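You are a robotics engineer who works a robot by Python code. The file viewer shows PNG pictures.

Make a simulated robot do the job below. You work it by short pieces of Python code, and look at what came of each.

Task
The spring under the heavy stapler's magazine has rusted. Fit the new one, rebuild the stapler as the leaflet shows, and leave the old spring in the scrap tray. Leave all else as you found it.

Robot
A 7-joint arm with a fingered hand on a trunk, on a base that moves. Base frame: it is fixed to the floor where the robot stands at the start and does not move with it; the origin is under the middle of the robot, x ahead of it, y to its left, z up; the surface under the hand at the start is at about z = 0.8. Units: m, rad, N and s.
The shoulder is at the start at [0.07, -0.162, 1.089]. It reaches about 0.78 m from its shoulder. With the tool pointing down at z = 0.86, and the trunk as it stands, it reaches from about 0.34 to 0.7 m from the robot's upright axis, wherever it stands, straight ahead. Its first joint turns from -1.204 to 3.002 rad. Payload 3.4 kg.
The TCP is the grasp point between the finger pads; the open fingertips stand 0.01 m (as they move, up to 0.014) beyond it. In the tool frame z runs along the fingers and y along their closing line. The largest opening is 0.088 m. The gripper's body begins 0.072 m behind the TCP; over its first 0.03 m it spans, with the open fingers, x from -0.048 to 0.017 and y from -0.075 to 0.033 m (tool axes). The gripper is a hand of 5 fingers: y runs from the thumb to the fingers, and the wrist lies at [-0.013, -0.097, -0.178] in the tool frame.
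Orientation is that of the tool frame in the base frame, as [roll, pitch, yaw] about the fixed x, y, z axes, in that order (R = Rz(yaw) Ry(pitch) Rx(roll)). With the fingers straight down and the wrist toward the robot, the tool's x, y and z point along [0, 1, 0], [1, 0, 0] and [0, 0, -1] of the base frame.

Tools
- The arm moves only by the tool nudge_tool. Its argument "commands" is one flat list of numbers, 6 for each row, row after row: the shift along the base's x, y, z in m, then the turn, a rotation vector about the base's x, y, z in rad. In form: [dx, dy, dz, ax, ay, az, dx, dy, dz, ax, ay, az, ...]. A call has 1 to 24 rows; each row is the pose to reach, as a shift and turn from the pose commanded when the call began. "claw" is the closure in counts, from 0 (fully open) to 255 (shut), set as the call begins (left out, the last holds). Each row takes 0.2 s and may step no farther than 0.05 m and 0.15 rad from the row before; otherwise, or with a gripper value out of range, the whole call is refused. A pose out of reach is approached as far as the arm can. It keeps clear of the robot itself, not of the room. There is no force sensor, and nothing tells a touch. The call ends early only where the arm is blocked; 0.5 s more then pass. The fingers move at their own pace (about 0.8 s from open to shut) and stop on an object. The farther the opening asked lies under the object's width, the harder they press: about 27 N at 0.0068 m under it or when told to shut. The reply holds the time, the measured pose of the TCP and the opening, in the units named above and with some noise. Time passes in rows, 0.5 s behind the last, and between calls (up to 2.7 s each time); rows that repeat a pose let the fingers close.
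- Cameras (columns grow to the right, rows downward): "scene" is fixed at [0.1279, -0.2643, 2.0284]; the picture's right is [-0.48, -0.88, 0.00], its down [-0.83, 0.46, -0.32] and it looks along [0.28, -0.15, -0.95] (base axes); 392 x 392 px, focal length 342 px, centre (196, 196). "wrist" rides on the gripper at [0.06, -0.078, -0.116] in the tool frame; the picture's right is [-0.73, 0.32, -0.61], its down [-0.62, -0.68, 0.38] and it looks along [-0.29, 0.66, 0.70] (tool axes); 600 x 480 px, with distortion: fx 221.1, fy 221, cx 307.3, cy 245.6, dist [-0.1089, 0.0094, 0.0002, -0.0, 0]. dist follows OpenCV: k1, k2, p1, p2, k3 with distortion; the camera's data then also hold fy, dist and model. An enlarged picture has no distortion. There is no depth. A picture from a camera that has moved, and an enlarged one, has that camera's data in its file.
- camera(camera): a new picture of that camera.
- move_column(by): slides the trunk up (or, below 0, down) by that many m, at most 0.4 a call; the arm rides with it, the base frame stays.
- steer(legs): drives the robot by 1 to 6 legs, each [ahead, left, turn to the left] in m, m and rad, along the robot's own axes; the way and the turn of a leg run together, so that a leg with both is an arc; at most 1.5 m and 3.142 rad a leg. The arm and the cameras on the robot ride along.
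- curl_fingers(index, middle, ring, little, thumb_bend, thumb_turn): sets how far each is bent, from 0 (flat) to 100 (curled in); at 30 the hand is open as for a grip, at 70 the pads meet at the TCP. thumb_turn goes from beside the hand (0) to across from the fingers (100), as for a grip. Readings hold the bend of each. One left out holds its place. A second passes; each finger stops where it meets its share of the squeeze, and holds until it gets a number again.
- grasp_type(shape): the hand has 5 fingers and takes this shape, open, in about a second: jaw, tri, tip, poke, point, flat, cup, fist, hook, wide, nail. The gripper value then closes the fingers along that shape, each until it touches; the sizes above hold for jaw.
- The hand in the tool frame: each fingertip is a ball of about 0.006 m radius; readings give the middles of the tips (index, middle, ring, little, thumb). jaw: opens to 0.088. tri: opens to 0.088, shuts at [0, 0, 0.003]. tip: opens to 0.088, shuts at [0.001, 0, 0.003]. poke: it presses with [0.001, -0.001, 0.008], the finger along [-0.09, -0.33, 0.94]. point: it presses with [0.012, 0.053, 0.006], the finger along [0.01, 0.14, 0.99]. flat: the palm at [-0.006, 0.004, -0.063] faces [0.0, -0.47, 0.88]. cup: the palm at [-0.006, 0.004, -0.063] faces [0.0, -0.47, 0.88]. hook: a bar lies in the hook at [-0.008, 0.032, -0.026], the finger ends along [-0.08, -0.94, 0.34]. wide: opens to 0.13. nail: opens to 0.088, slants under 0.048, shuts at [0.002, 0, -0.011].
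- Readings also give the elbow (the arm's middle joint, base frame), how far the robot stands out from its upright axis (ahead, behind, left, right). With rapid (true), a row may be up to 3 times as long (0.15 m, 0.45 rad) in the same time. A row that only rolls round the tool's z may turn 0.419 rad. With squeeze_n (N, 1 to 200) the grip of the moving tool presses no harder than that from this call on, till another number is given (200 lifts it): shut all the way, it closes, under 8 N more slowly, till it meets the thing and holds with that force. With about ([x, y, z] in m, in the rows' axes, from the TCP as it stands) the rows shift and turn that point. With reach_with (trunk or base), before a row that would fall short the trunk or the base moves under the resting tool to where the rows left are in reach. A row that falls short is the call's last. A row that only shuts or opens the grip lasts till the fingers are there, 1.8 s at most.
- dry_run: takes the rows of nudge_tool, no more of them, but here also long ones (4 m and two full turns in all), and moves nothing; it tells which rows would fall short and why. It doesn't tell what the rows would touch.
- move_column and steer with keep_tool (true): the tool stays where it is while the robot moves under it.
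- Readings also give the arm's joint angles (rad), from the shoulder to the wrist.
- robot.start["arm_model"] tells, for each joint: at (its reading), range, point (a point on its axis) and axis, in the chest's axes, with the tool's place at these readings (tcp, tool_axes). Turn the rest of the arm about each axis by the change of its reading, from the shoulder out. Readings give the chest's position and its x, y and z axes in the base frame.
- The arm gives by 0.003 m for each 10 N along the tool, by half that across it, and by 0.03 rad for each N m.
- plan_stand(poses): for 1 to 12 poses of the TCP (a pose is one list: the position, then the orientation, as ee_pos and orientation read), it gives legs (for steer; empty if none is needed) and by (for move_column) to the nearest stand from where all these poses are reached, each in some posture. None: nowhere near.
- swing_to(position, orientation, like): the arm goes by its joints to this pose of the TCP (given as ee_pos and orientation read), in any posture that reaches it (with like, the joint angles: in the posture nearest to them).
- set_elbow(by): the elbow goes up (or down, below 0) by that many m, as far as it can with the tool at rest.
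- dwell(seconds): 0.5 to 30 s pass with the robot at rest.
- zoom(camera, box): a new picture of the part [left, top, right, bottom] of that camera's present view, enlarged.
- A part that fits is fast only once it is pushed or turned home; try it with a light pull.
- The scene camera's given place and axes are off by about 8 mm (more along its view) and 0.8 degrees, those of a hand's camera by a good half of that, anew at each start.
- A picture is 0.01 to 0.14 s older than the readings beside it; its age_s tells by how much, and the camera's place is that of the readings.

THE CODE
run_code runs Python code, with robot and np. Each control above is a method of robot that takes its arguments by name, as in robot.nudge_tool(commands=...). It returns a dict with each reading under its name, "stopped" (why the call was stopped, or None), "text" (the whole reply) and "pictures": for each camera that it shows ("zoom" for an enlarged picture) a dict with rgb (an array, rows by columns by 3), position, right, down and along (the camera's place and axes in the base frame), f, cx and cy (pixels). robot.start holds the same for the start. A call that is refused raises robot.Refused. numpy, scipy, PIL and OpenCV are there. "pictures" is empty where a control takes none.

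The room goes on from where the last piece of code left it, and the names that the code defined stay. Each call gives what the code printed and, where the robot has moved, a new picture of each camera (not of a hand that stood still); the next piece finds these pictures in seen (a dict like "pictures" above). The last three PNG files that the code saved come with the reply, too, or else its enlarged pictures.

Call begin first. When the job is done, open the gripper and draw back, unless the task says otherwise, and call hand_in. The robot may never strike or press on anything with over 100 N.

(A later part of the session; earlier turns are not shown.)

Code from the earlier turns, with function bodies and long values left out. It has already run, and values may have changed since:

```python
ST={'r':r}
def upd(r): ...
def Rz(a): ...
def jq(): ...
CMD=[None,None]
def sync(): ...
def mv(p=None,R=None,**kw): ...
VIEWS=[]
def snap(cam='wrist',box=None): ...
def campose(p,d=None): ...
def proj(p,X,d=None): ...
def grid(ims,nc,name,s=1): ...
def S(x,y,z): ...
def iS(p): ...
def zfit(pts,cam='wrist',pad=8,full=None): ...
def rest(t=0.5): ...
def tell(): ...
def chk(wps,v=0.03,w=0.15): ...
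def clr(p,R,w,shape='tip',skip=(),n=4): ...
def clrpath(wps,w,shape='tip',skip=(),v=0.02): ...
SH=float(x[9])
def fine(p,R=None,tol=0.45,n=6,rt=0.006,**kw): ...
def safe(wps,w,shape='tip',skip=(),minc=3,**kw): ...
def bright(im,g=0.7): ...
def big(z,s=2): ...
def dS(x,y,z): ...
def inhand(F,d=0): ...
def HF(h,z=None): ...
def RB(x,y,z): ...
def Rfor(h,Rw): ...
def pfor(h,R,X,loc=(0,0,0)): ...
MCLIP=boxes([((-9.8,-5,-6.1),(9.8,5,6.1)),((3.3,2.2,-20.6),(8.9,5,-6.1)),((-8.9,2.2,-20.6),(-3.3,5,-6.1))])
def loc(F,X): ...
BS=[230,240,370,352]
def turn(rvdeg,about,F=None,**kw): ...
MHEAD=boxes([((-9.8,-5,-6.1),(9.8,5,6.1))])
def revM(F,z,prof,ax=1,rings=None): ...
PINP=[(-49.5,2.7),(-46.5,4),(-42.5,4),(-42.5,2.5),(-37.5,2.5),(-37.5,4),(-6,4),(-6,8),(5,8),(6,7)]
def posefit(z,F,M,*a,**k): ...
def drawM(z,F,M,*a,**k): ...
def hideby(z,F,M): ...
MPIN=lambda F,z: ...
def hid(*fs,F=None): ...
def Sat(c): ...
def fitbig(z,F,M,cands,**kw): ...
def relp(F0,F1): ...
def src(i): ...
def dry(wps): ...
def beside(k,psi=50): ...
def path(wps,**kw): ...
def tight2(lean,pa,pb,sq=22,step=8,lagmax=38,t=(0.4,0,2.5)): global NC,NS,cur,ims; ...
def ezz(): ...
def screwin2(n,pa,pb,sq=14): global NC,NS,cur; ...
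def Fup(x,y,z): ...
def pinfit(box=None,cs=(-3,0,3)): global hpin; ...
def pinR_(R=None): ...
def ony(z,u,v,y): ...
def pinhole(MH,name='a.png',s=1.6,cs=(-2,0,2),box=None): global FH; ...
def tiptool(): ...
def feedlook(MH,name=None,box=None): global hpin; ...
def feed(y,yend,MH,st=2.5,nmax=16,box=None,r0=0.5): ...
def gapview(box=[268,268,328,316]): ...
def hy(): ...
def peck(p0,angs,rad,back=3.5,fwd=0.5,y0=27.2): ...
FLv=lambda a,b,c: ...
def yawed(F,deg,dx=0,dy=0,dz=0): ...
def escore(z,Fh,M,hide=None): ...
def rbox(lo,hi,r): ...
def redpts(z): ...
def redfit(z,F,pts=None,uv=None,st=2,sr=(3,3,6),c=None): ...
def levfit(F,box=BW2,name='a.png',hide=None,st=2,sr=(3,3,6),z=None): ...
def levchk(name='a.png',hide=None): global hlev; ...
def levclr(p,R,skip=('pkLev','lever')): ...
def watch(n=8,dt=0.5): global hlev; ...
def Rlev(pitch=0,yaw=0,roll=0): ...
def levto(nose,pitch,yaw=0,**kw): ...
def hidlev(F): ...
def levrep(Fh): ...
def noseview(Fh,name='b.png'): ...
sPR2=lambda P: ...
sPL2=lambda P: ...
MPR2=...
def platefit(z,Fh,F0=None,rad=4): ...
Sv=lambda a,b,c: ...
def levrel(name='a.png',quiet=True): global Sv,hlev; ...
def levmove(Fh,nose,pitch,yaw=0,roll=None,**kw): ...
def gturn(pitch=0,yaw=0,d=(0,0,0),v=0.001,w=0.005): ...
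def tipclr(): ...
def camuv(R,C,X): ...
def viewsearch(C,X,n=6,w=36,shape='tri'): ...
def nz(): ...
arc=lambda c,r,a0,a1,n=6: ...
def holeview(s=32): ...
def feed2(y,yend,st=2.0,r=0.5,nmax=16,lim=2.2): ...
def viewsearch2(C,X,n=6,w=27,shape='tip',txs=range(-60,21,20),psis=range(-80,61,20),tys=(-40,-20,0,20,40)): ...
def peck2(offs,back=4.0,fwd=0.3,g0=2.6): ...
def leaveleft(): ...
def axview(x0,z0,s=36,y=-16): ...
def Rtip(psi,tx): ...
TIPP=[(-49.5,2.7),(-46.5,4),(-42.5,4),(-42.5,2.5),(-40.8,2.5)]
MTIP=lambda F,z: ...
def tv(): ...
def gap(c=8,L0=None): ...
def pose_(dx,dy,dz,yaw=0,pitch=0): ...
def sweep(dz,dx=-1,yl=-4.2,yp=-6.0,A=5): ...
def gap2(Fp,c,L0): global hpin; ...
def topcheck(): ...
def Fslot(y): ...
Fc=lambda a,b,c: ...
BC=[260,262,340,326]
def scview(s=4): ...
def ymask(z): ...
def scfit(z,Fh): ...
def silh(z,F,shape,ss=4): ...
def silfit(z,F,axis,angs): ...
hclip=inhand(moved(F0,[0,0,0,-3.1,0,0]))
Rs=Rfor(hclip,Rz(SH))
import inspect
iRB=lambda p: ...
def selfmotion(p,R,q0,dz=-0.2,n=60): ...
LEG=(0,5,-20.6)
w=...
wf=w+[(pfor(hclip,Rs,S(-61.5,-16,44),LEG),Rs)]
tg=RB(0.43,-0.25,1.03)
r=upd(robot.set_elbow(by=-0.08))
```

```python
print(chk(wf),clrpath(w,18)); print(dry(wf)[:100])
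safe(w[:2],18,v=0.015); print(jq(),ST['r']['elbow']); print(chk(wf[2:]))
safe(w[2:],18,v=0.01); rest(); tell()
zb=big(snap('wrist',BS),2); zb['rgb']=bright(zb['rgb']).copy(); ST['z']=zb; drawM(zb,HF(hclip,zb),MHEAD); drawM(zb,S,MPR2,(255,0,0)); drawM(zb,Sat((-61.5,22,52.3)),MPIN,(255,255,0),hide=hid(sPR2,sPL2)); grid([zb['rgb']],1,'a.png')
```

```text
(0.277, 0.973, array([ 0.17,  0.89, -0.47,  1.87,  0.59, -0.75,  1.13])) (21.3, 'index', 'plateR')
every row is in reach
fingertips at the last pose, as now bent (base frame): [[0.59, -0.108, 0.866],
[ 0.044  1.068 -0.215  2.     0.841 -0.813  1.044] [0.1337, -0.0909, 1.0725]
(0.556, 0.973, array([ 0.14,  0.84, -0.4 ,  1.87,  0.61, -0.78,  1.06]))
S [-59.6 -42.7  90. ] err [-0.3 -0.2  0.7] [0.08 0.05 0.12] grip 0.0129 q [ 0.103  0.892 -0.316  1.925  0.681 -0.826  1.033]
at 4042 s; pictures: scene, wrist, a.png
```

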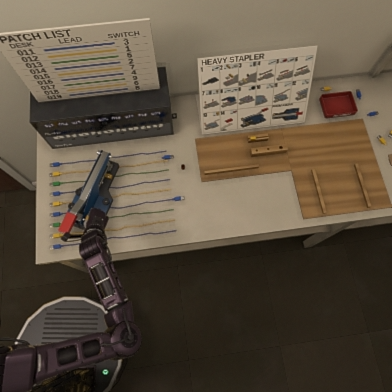

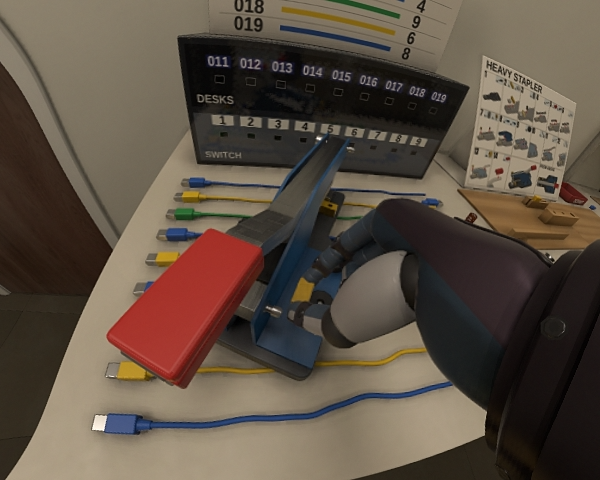

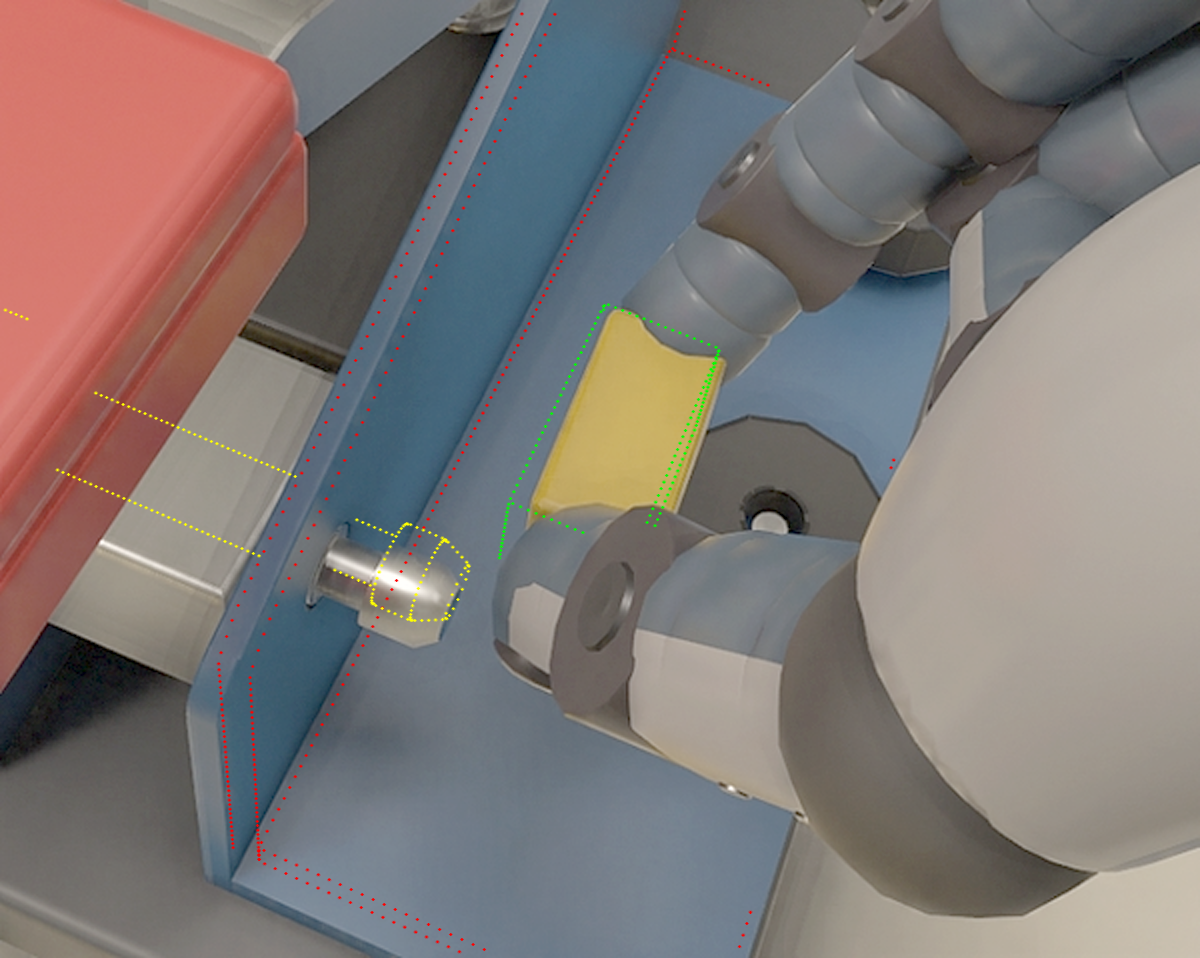

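```python
z=snap('wrist',BS); ST['z']=z; print('cam S',iS(campose(z)[0]).round(1))
Fh,xh=posefit(z,HF(hclip,z),MHEAD,(1,1,0.3),(0.5,0.5,3),rad=2,ds=0.4); print('clip',xh.round(1))
hd=hideby(z,Fh,MHEAD)
c=np.array([-50,-16,40.])
M0=dict(MPR2); M0['L']=[(a-c,b-c) for a,b in MPR2['L']]
if MPR2.get('sdf'): M0['sdf']=lambda P:MPR2['sdf'](P+c)
F1=fitbig(z,Sat(c),M0,[(a,b,0,0,0,0) for a in (-4,-2,0) for b in (0,1.5,3)],st=(3,3,1),sr=(0.2,0.2,1),rad=2,ds=1.0,hide=hd); print(relp(Sat(c),F1))
Ff=lambda a,b,d:F1(a-c[0],b-c[1],d-c[2])
zb=big(z,2); drawM(zb,Fh,MHEAD); drawM(zb,Ff,MPR2,(255,0,0),hd); drawM(zb,lambda a,b,d:Ff(a-61.3,b+22,d+52.5),MPIN,(255,255,0),hide=hid(sPR2,sPL2,F=Ff)); grid([zb['rgb']],1,'a.png')
print(relp(Ff,Fh))
```

```text
cam S [-137.   -51.   215.2]
clip [ 0.  -1.2  0.1 -0.2  0.1  2.1]
(array([-3.3,  1.3, -2.3]), array([ 0.1, -0.4, -0.1]))
(array([-58.9, -41.4,  89.6]), array([-0.3,  0.5,  2.2]))
at 4042 s; pictures: a.png
```

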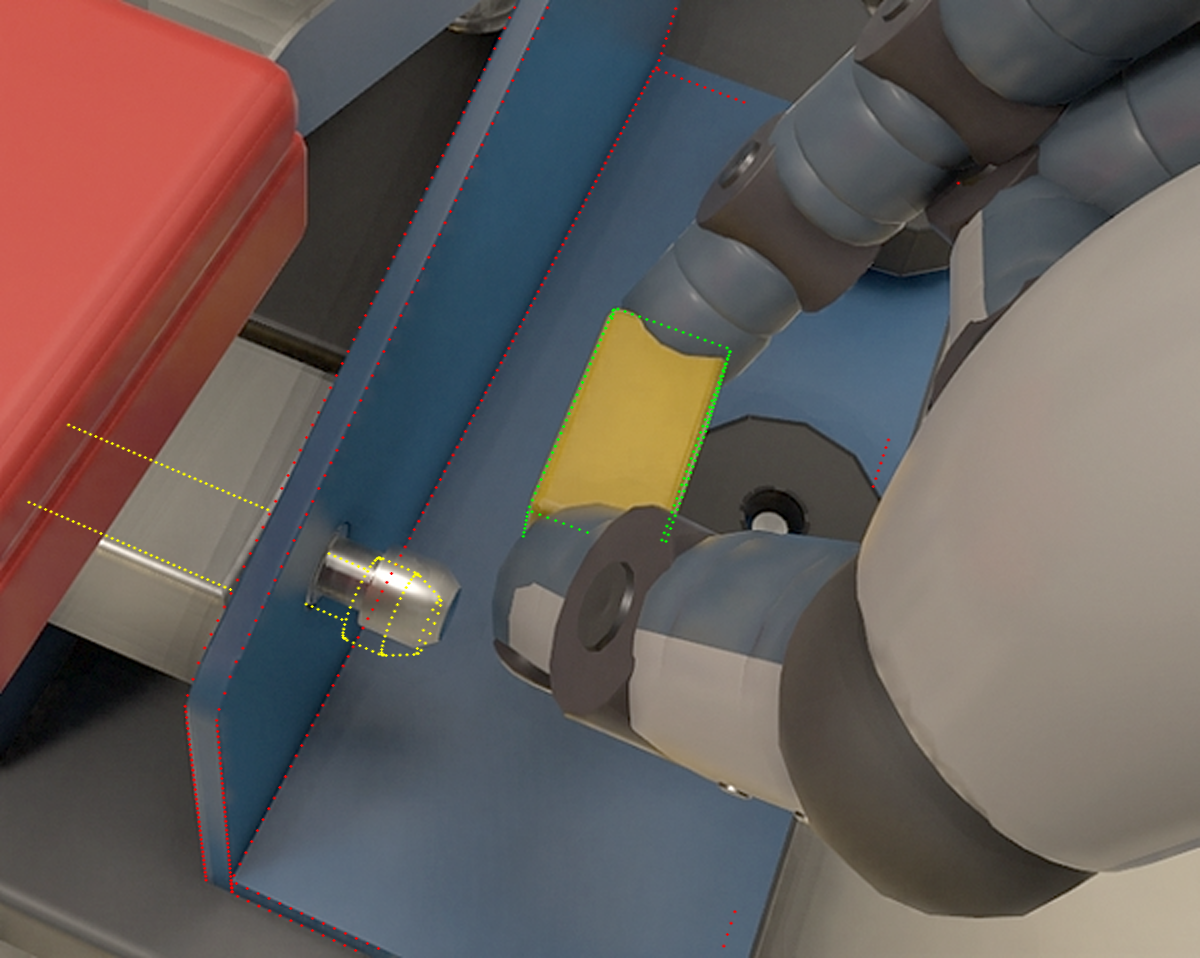

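```python
hclip=inhand(Fh); Rs=Rfor(hclip,Rz(SH))
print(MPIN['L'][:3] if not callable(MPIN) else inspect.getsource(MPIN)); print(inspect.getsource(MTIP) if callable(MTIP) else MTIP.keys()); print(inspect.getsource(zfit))
zs=[]
for x,y,zz in [(-61.5,-40,70),(-15,-45,72),(25,-45,72)]:
    safe([(pfor(hclip,Rs,S(x,y,zz),LEG),Rs)],18,v=0.015); rest(); z=zfit([S(-64,-21,52)],pad=22); zs.append(z); print(iS(campose(z)[0]).round(1))
ims=[]
for z in zs:
    zb=big(z,1); ST['z']=z; zb['rgb']=zb['rgb'].copy(); drawM(zb,lambda a,b,d:Ff(a-61.3,b+22,d+52.5),MPIN,(255,255,0)); ims.append(zb['rgb'])
grid(ims,3,'a.png')
```

```text
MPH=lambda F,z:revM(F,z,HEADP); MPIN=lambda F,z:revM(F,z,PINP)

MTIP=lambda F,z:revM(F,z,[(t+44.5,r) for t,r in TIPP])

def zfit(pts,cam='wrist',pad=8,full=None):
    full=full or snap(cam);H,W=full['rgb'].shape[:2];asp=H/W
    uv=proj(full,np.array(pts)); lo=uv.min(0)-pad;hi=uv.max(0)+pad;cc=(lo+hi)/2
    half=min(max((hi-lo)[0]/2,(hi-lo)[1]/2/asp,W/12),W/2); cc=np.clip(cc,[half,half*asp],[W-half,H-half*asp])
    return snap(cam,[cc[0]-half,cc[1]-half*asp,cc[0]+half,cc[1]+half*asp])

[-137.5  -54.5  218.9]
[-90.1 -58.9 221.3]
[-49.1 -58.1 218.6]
at 4046 s; pictures: scene, wrist, a.png
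```

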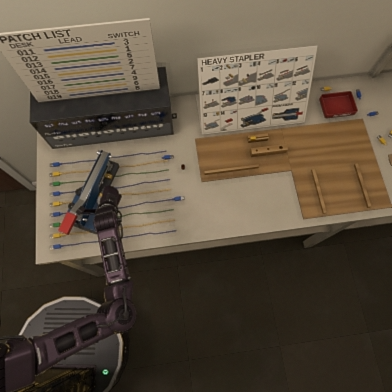

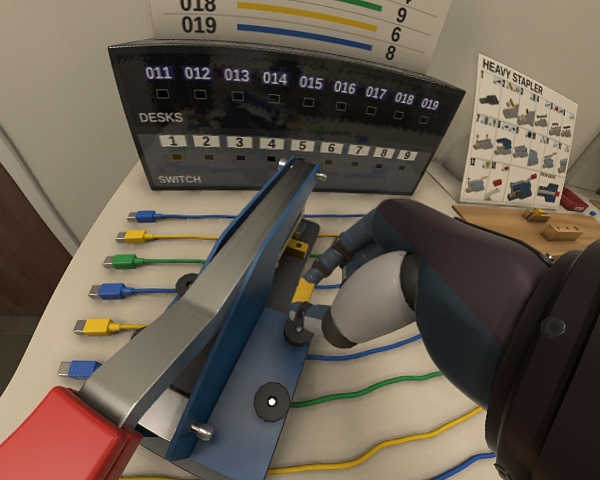

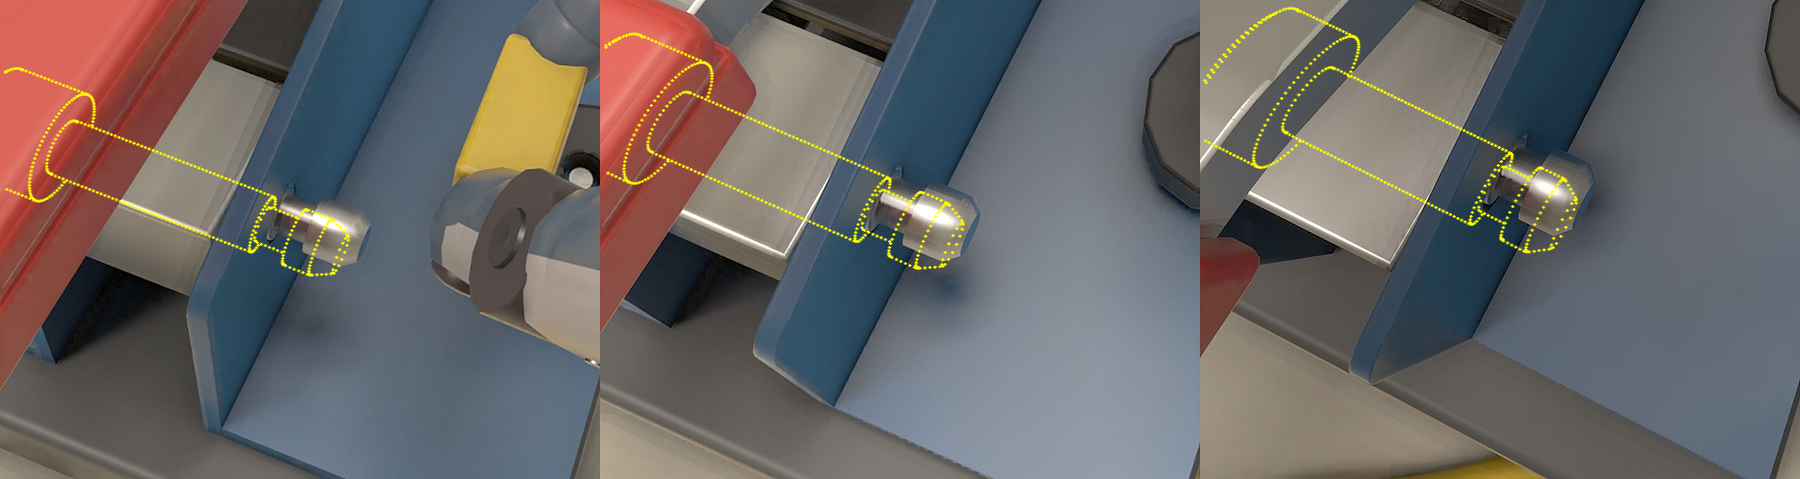

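```python
print(PINP,TIPP)
def tri(rays):
    A=np.zeros((3,3));b=np.zeros(3)
    for c,X in rays:
        d=(X-c)/np.linalg.norm(X-c); Pm=np.eye(3)-np.outer(d,d); A+=Pm;b+=Pm@c
    X=np.linalg.solve(A,b); return X,[round(float(np.linalg.norm(np.cross(X-c,(Y-c)/np.linalg.norm(Y-c))))*1000,2) for c,Y in rays]
ims=[];rays=[]
tipo=np.array([-63.2,-21.5,51])
MG=lambda F,z:revM(F,z,[(t+43,r) for t,r in PINP if t<-37])
for z in zs:
    ST['z']=z; Fq=fitbig(z,Sat(tipo),MG,[(a,b,0,0,0,0) for a in (-1,0,1) for b in (-1,0,1)],st=(2,2,0.05),sr=0.01,rad=1,ds=0.3); print(iS(Fq(0,0,0)).round(1))
    rays.append((campose(z)[0],Fq(0,0,0))); zb=big(z,1); zb['rgb']=zb['rgb'].copy(); drawM(zb,Fq,MG,(255,255,0)); ims.append(zb['rgb'])
X,res=tri(rays); print(iS(X).round(1),res); grid(ims,3,'a.png')
```

```text
[(-49.5, 2.7), (-46.5, 4), (-42.5, 4), (-42.5, 2.5), (-37.5, 2.5), (-37.5, 4), (-6, 4), (-6, 8), (5, 8), (6, 7)] [(-49.5, 2.7), (-46.5, 4), (-42.5, 4), (-42.5, 2.5), (-40.8, 2.5)]
[-62.7 -21.6  51. ]
[-63.2 -20.8  51. ]
[-62.2 -20.7  51. ]
[-62.5 -20.9  50.2] [0.62, 0.56, 0.46]
at 4046 s; pictures: a.png
```

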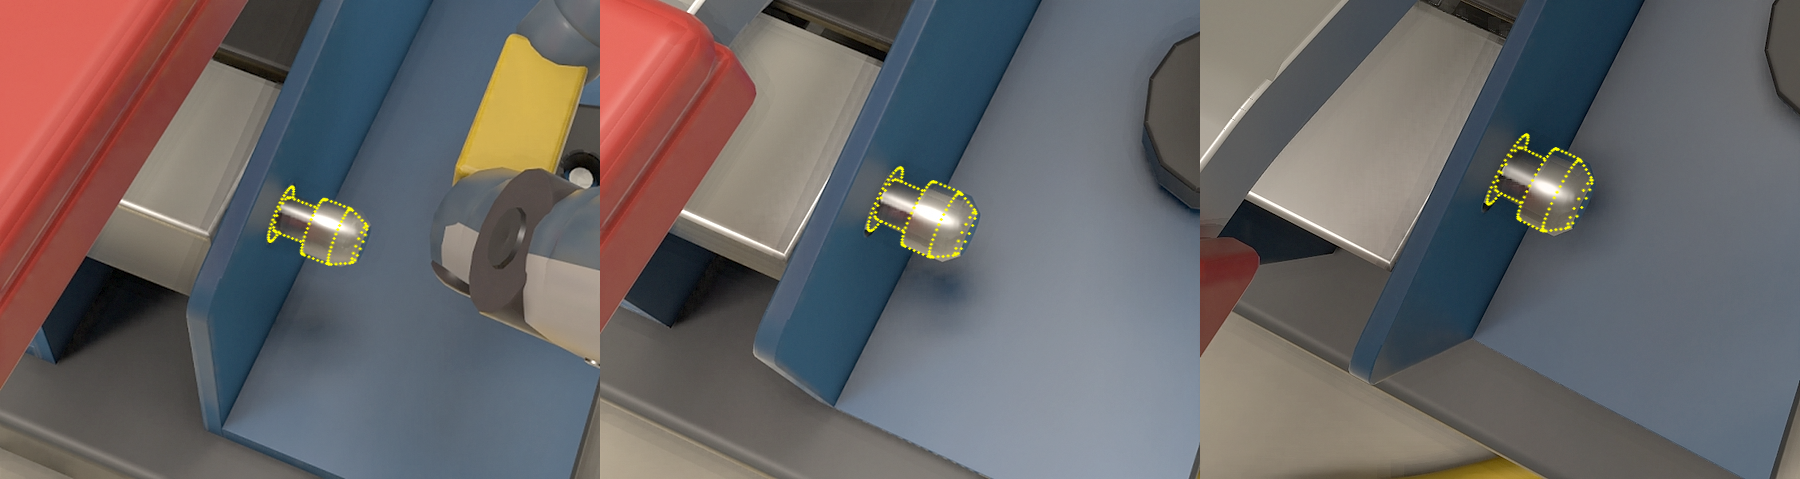

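```python
GX=-62.6
w=[(pfor(hclip,Rs,S(GX,-42,70),LEG),Rs),(pfor(hclip,Rs,S(GX,-24,61),LEG),Rs)]
print(clrpath(w,18),clr(pfor(hclip,Rs,S(GX,-16.3,42),LEG),Rs,18))
safe(w,18,v=0.01); fine(w[-1][0],Rs); 
def clipview(c=(-50,-16,40.),PIN=None,F0=None):
    global Ff
    z=snap('wrist',BS); ST['z']=z; c=np.array(c,float)
    Fh,xh=posefit(z,HF(hclip,z),MHEAD,(1,1,0.2),(0.3,0.3,3),rad=1.5,ds=0.4); hd=hideby(z,Fh,MHEAD)
    M0=dict(MPR2); M0['L']=[(a-c,b-c) for a,b in MPR2['L']]
    if MPR2.get('sdf'): M0['sdf']=lambda P:MPR2['sdf'](P+c)
    Fo=F0 or Ff0; G=lambda a,b,d:Fo(a+c[0],b+c[1],d+c[2])
    F1,x1=posefit(z,G,M0,(1.5,1.5,0.3),(0.1,0.1,0.5),rad=2,ds=1.0,hide=hd); Ff=lambda a,b,d:F1(a-c[0],b-c[1],d-c[2])
    zb=big(z,2); drawM(zb,Fh,MCLIP); drawM(zb,Ff,MPR2,(255,0,0),hd); drawM(zb,Sat(PIN),MG,(255,255,0),hide=hd); grid([zb['rgb']],1,'a.png')
    print('clip',xh.round(1),'plate',x1.round(1),'LEG in plate frame',loc(Ff,Fh(*LEG)).round(1),relp(Ff,Fh)[1],'LEG in S',iS(Fh(*LEG)).round(1)); return Fh
Ff0=Ff; PINR=(-62.6,-21.1,50.6); print(loc(Ff0,S(*PINR)))
Fh=clipview(PIN=PINR)
```

```text
(9.8, 'index', 'plateR') [(1.3, 'index', 'plateR'), (1.7, 'thumb', 'plateR'), (5.3, 'index', 'mag'), (5.9, 'thumb', 'mag')]
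[-59.1688 -22.3921  52.9997]
clip [-0.  -0.4  0.1 -0.2  0.1  0.7] plate [ 0.4 -1.2 -0.1 -0.1 -0.1  0. ] LEG in plate frame [-59.7 -26.1  62.9] [-0.1  0.4  0.8] LEG in S [-62.8 -26.   60.4]
at 4053 s; pictures: scene, wrist, a.png
```

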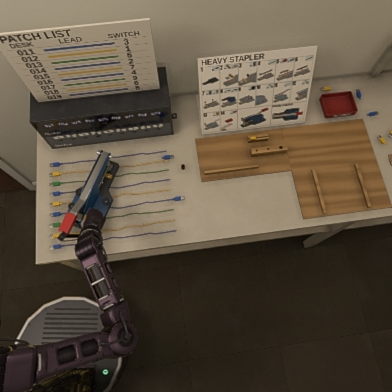

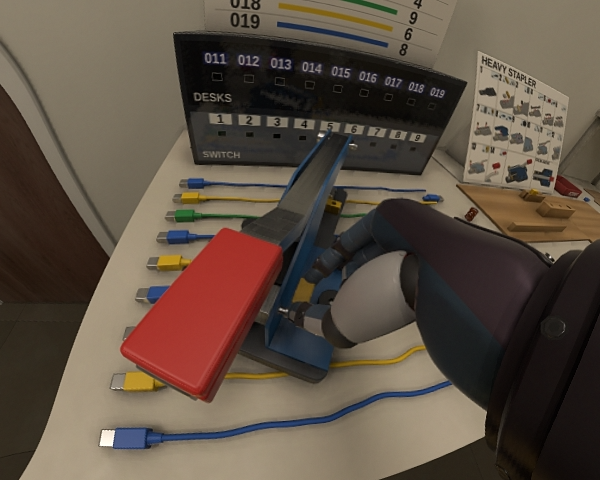

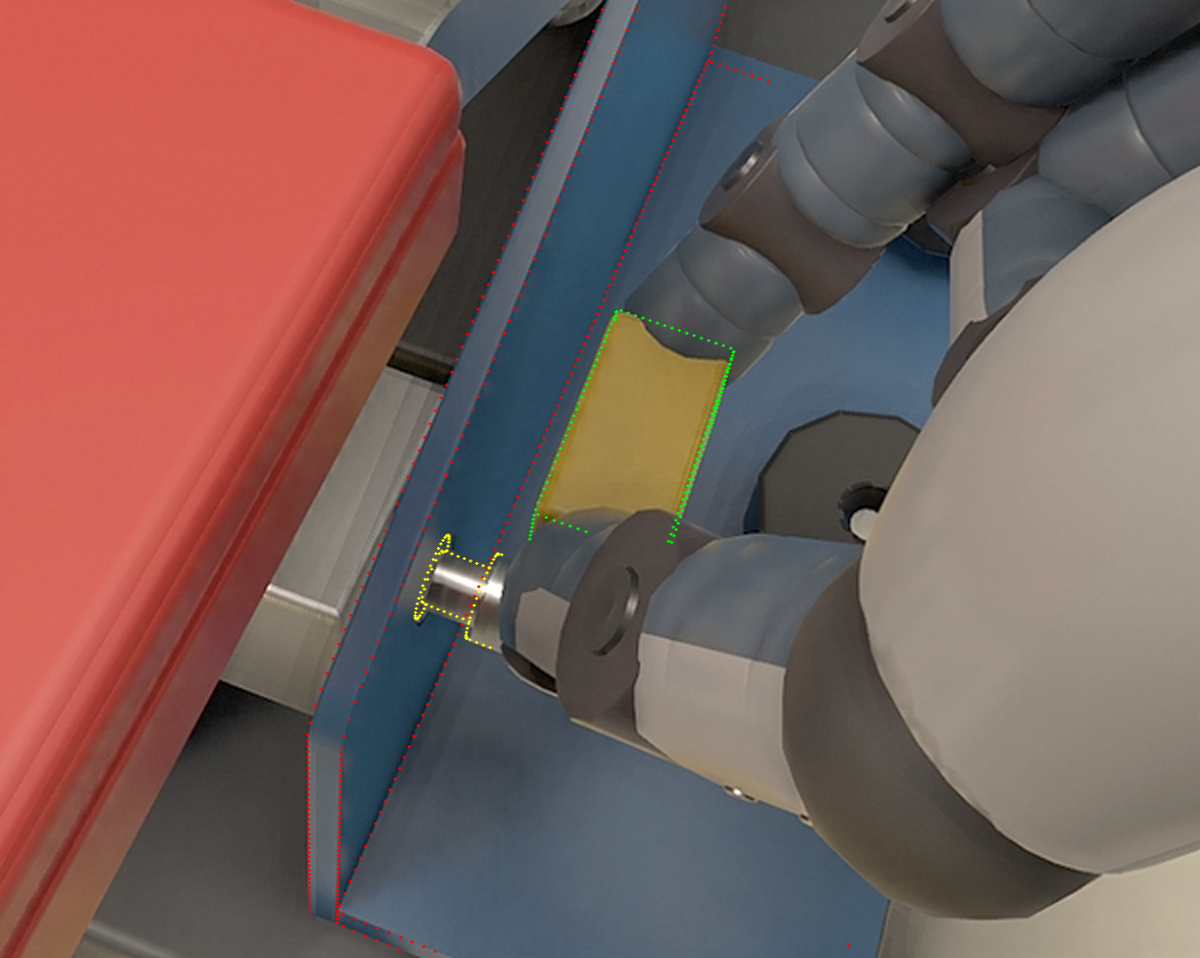

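```python
hclip=inhand(Fh); tell()
mv(CMD[0]+dS(0.3,7,-1.5),Rfor(hclip,Rz(SH)),v=0.002); rest(); tell(); Fh=clipview(PIN=PINR)
```

```text
S [-60.1 -31.5  83.5] err [-0.9  0.3  0.7] [ 0.12 -0.02  0.01] grip 0.013 q [ 0.099  0.827 -0.311  1.929  0.593 -0.859  1.073]
S [-60.1 -25.2  82.2] err [-1.2 -0.4  0.9] [-0.11  0.14  0.12] grip 0.013 q [ 0.119  0.817 -0.335  1.932  0.564 -0.871  1.107]
clip [-0.   0.3  0.1 -0.   0.1 -1.4] plate [ 1.2 -0.1 -0.1  0.1 -0.   0.2] LEG in plate frame [-59.2 -18.5  60.9] [-0.4  0.7 -1.2] LEG in S [-61.5 -17.4  58.4]
at 4055 s; pictures: scene, wrist, a.png
```

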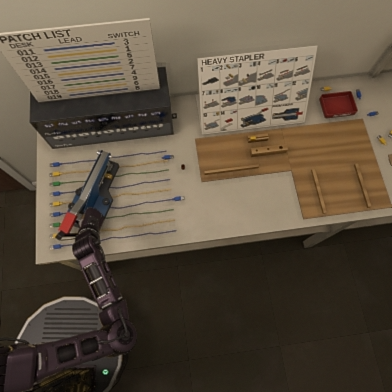

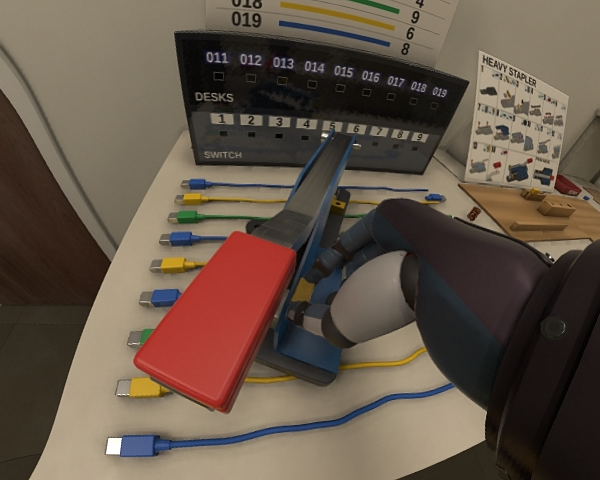

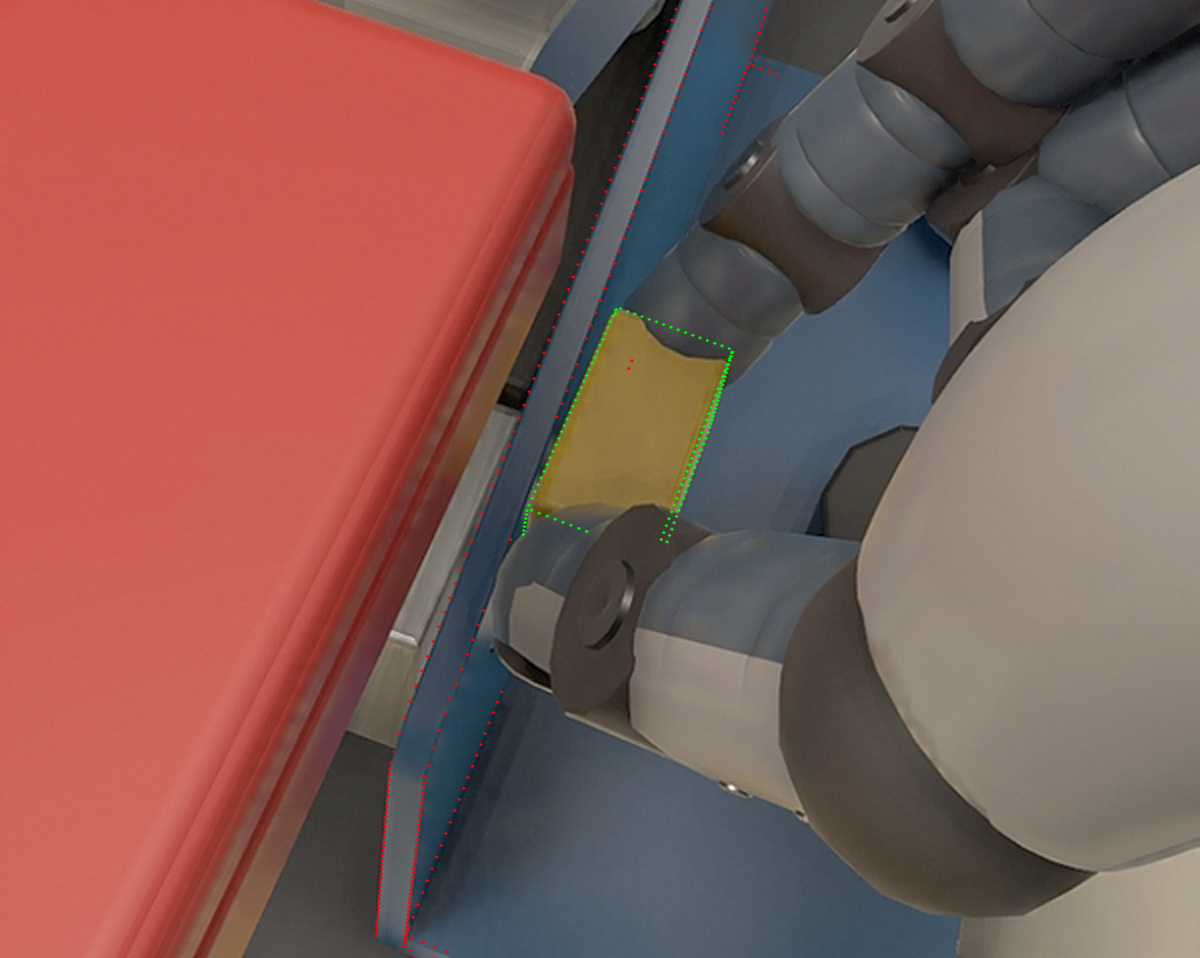

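```python
turn((0,0,0.6),Fh(0,5,0),S); mv(CMD[0]+dS(0,2,-1),v=0.001); Fh=clipview(PIN=PINR); tell()
for i in range(3):
    mv(CMD[0]+dS(0,0,-2.5),v=0.001); Fh=clipview(PIN=PINR); tell()
```

```text
clip [-2.5 -0.   0.  -0.2 -0.1  1.8] plate [ 0.9  0.  -0.1  0.1 -0.   0. ] LEG in plate frame [-62.4 -17.8  61.3] [-0.5  0.4  2.5] LEG in S [-65.  -16.5  58.8]
S [-59.3 -24.7  81.2] err [-0.5 -2.   0.9] [-0.    0.09  0.17] grip 0.012 q [ 0.124  0.817 -0.342  1.925  0.571 -0.866  1.098]
clip [-2.4  0.3  0.  -0.  -0.1 -1.2] plate [-0.3 -0.4 -0.1  0.1 -0.   0.2] LEG in plate frame [-61.8 -16.9  58.3] [-0.3  0.4 -0.6] LEG in S [-65.5 -16.1  55.7]
S [-59.5 -23.9  79.8] err [-0.7 -1.1  2. ] [-0.    0.09  0.17] grip 0.0114 q [ 0.122  0.812 -0.344  1.918  0.567 -0.859  1.094]
clip [-2.4  0.6  0.  -0.  -0.  -1.7] plate [ 0.4 -1.3 -0.1  0.1 -0.   0.1] LEG in plate frame [-61.7 -17.   57.8] [-0.2  0.4 -1.1] LEG in S [-64.8 -17.1  55.3]
S [-59.5 -24.3  79.3] err [-0.7 -1.5  4. ] [ 0.06 -0.05  0.03] grip 0.0114 q [ 0.12   0.812 -0.344  1.916  0.569 -0.855  1.093]
clip [-2.   0.9  0.   0.   0.  -2.3] plate [ 1.3 -0.  -0.1  0.1 -0.   0.1] LEG in plate frame [-61.  -17.   56.7] [-0.1  0.2 -1.6] LEG in S [-63.2 -15.8  54.1]
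S [-59.5 -24.7  78.4] err [-0.7 -1.9  5.6] [ 0.23 -0.1   0.23] grip 0.0114 q [ 0.119  0.812 -0.344  1.911  0.567 -0.846  1.089]
at 4058 s; pictures: scene, wrist, a.png
```

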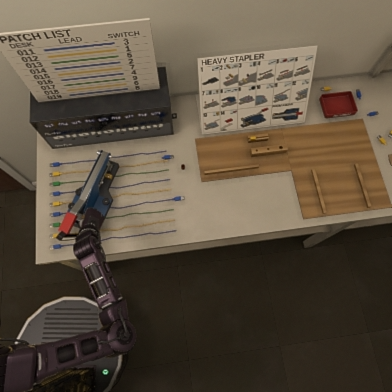

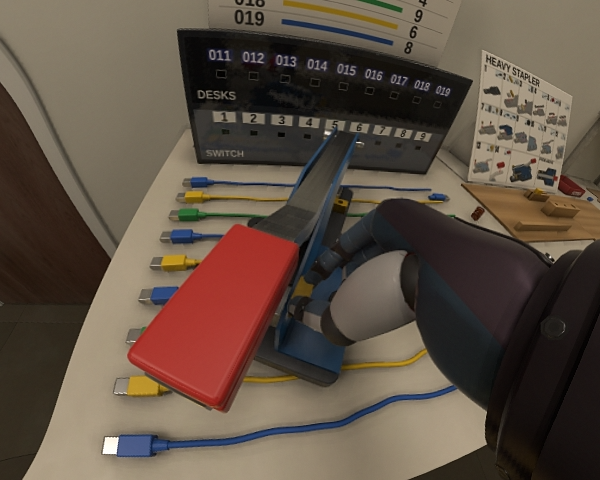

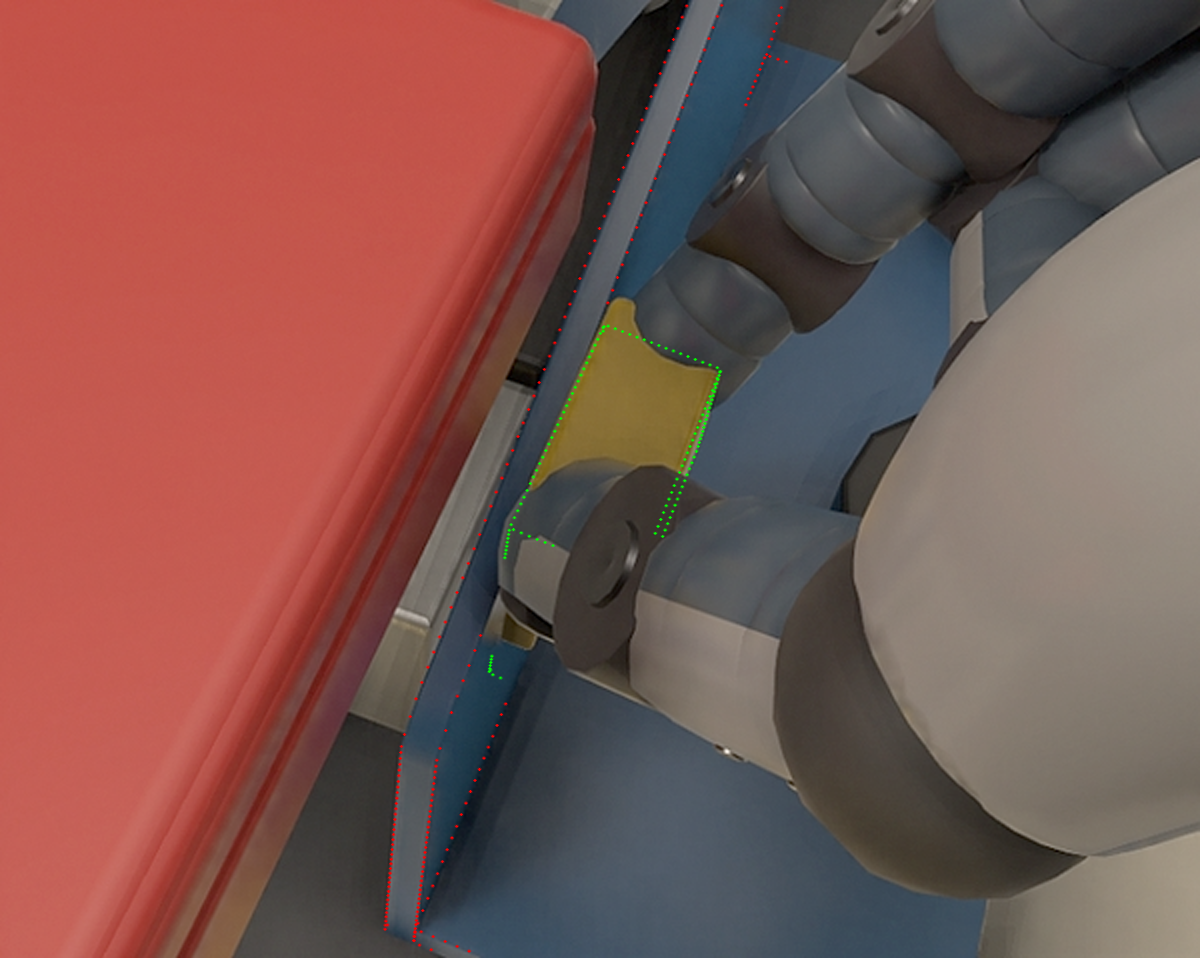

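```python
print(ST['r']['bend'],ST['r']['fingertips'])
vs=[v for v in VIEWS[-5:]]
grid([bright(v['rgb']) for v in vs[:5]]+[bright(snap('wrist',BS)['rgb'])],3,'a.png')
```

```text
[68.0, 100.0, 100.0, 100.0, 63.0, 100.0] [[0.0014, 0.0096, 0.0024], [-0.0072, -0.0015, -0.0489], [-0.0216, -0.0032, -0.0547], [-0.031, -0.0044, -0.0605], [0.0013, -0.0113, 0.0014]]
at 4058 s; pictures: a.png
```

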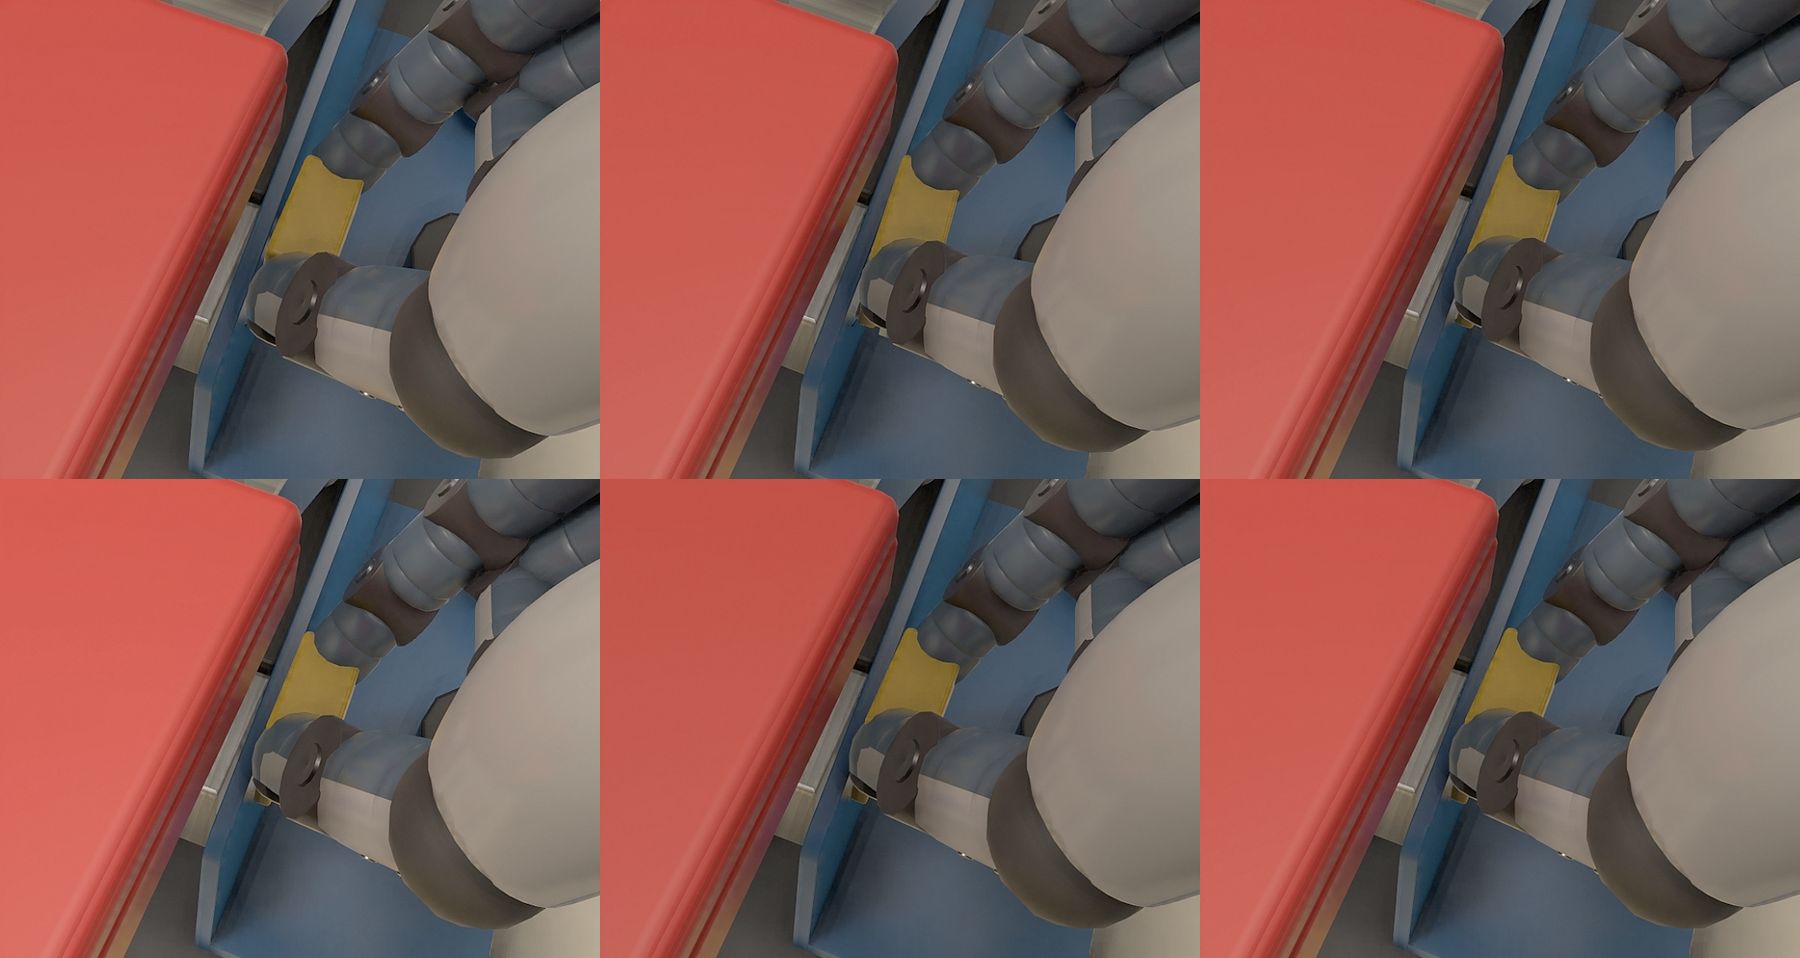

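```python
def legz(): 
    z=snap('wrist',[250,280,350,360]); ST['z']=z; zb=big(z,3); return zb
a=legz(); ia=a['rgb'][600:1200,500:1300].copy()
mv(CMD[0]+dS(0,-0.8,4),v=0.001); rest(); tell()
b=legz(); ib=b['rgb'][600:1200,500:1300].copy()
grid([ia,ib],2,'a.png'); print(ST['r']['fingertips'][0],ST['r']['fingertips'][4])
```

```text
S [-58.8 -24.2  78.3] err [-0.  -0.6  1.5] [-0.    0.14  0.15] grip 0.0107 q [ 0.12   0.813 -0.342  1.916  0.571 -0.855  1.091]
[0.001, 0.0083, 0.0031] [0.0013, -0.0109, 0.0024]
at 4060 s; pictures: scene, wrist, a.png
```

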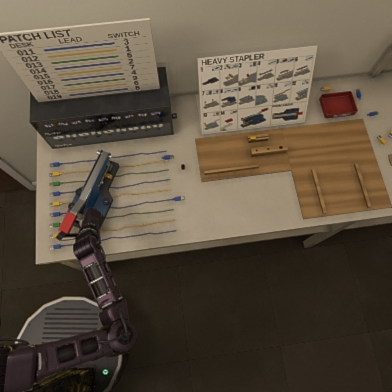

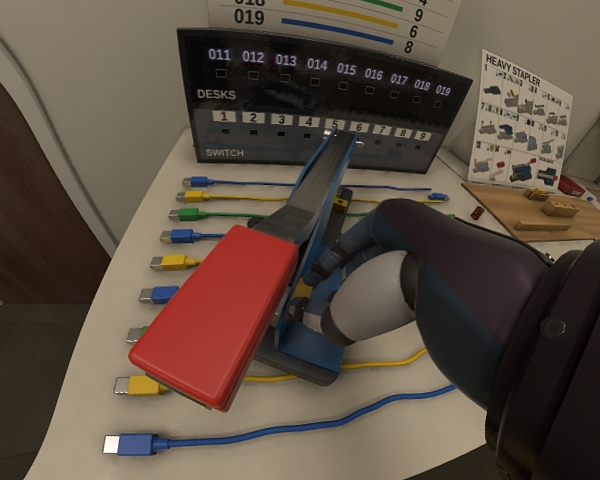

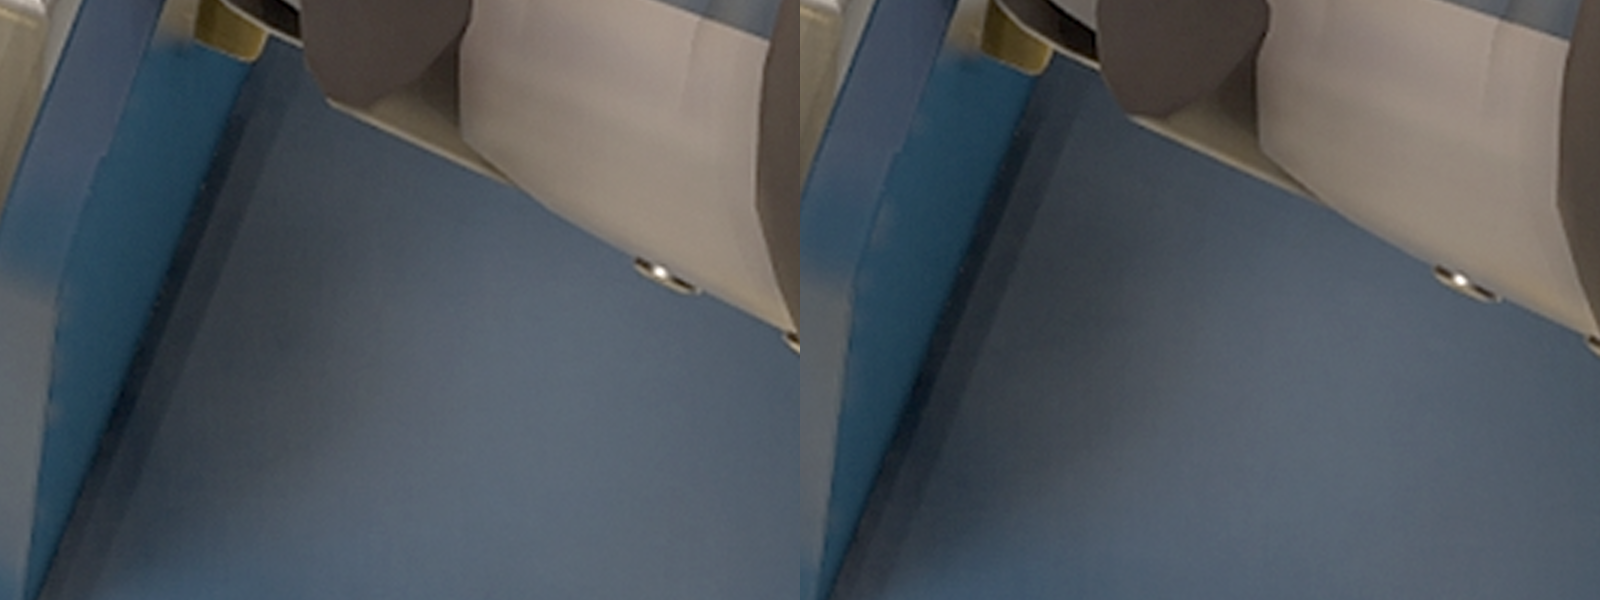

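```python
z=snap('wrist',BC); ST['z']=z; zb=big(z,1.6); drawM(zb,HF(hclip,z),MCLIP)
f=snap('scene'); u,v=proj(f,S(-62,-20,70)); zs_=snap('scene',[int(u-32),int(v-32),int(u+33),int(v+33)])
grid([zb['rgb']],1,'a.png'); grid([bright(zs_['rgb'])],1,'b.png',2.5)
print(ST['r']['fingertips'][0],ST['r']['fingertips'][4],ST['r']['grip_width'])
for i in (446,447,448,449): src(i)
```

```text
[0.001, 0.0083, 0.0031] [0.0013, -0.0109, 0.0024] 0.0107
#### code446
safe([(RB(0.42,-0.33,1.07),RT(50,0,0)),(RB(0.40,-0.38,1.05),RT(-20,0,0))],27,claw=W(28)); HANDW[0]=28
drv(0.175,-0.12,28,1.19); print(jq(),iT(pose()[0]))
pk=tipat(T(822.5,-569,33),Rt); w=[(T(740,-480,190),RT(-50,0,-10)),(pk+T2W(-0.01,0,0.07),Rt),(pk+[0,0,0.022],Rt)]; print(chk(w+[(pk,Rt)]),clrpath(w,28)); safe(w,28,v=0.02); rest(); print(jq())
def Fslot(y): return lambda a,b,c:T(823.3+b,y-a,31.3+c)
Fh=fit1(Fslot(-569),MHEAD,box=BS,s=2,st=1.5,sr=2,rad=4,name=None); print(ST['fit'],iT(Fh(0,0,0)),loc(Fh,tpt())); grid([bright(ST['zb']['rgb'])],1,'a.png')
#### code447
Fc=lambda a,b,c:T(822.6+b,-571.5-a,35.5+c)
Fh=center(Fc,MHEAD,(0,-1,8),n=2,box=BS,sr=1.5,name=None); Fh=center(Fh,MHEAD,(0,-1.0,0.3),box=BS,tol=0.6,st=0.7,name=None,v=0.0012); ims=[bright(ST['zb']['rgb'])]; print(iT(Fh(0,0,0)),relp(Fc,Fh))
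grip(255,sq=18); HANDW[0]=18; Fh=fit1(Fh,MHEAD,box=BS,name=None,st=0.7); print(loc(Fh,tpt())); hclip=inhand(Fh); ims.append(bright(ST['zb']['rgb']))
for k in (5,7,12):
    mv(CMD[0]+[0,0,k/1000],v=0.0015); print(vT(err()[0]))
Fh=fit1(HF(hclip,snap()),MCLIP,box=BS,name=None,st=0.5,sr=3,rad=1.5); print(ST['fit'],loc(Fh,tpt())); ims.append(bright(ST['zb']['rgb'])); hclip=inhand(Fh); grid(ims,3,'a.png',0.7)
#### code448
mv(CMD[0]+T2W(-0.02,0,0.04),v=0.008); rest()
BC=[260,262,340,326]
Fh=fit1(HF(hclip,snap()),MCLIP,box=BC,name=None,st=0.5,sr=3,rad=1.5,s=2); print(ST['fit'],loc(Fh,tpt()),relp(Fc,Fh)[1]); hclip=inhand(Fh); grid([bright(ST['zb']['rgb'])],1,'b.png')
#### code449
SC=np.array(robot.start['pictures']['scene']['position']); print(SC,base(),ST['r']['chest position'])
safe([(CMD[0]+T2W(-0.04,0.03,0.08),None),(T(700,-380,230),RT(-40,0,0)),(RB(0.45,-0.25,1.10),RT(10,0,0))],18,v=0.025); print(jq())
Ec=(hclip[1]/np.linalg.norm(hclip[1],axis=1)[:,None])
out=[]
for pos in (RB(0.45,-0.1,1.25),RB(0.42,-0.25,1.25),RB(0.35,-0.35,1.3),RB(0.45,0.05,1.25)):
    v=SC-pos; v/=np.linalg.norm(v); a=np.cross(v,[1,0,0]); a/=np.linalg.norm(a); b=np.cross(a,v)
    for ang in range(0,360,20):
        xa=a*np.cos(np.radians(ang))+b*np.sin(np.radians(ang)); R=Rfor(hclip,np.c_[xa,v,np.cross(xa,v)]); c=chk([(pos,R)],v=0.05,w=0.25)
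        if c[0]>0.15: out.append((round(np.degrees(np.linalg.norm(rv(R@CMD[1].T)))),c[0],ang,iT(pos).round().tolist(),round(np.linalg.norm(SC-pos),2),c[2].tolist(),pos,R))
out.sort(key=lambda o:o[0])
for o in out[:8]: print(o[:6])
at 4060 s; pictures: a.png, b.png
```

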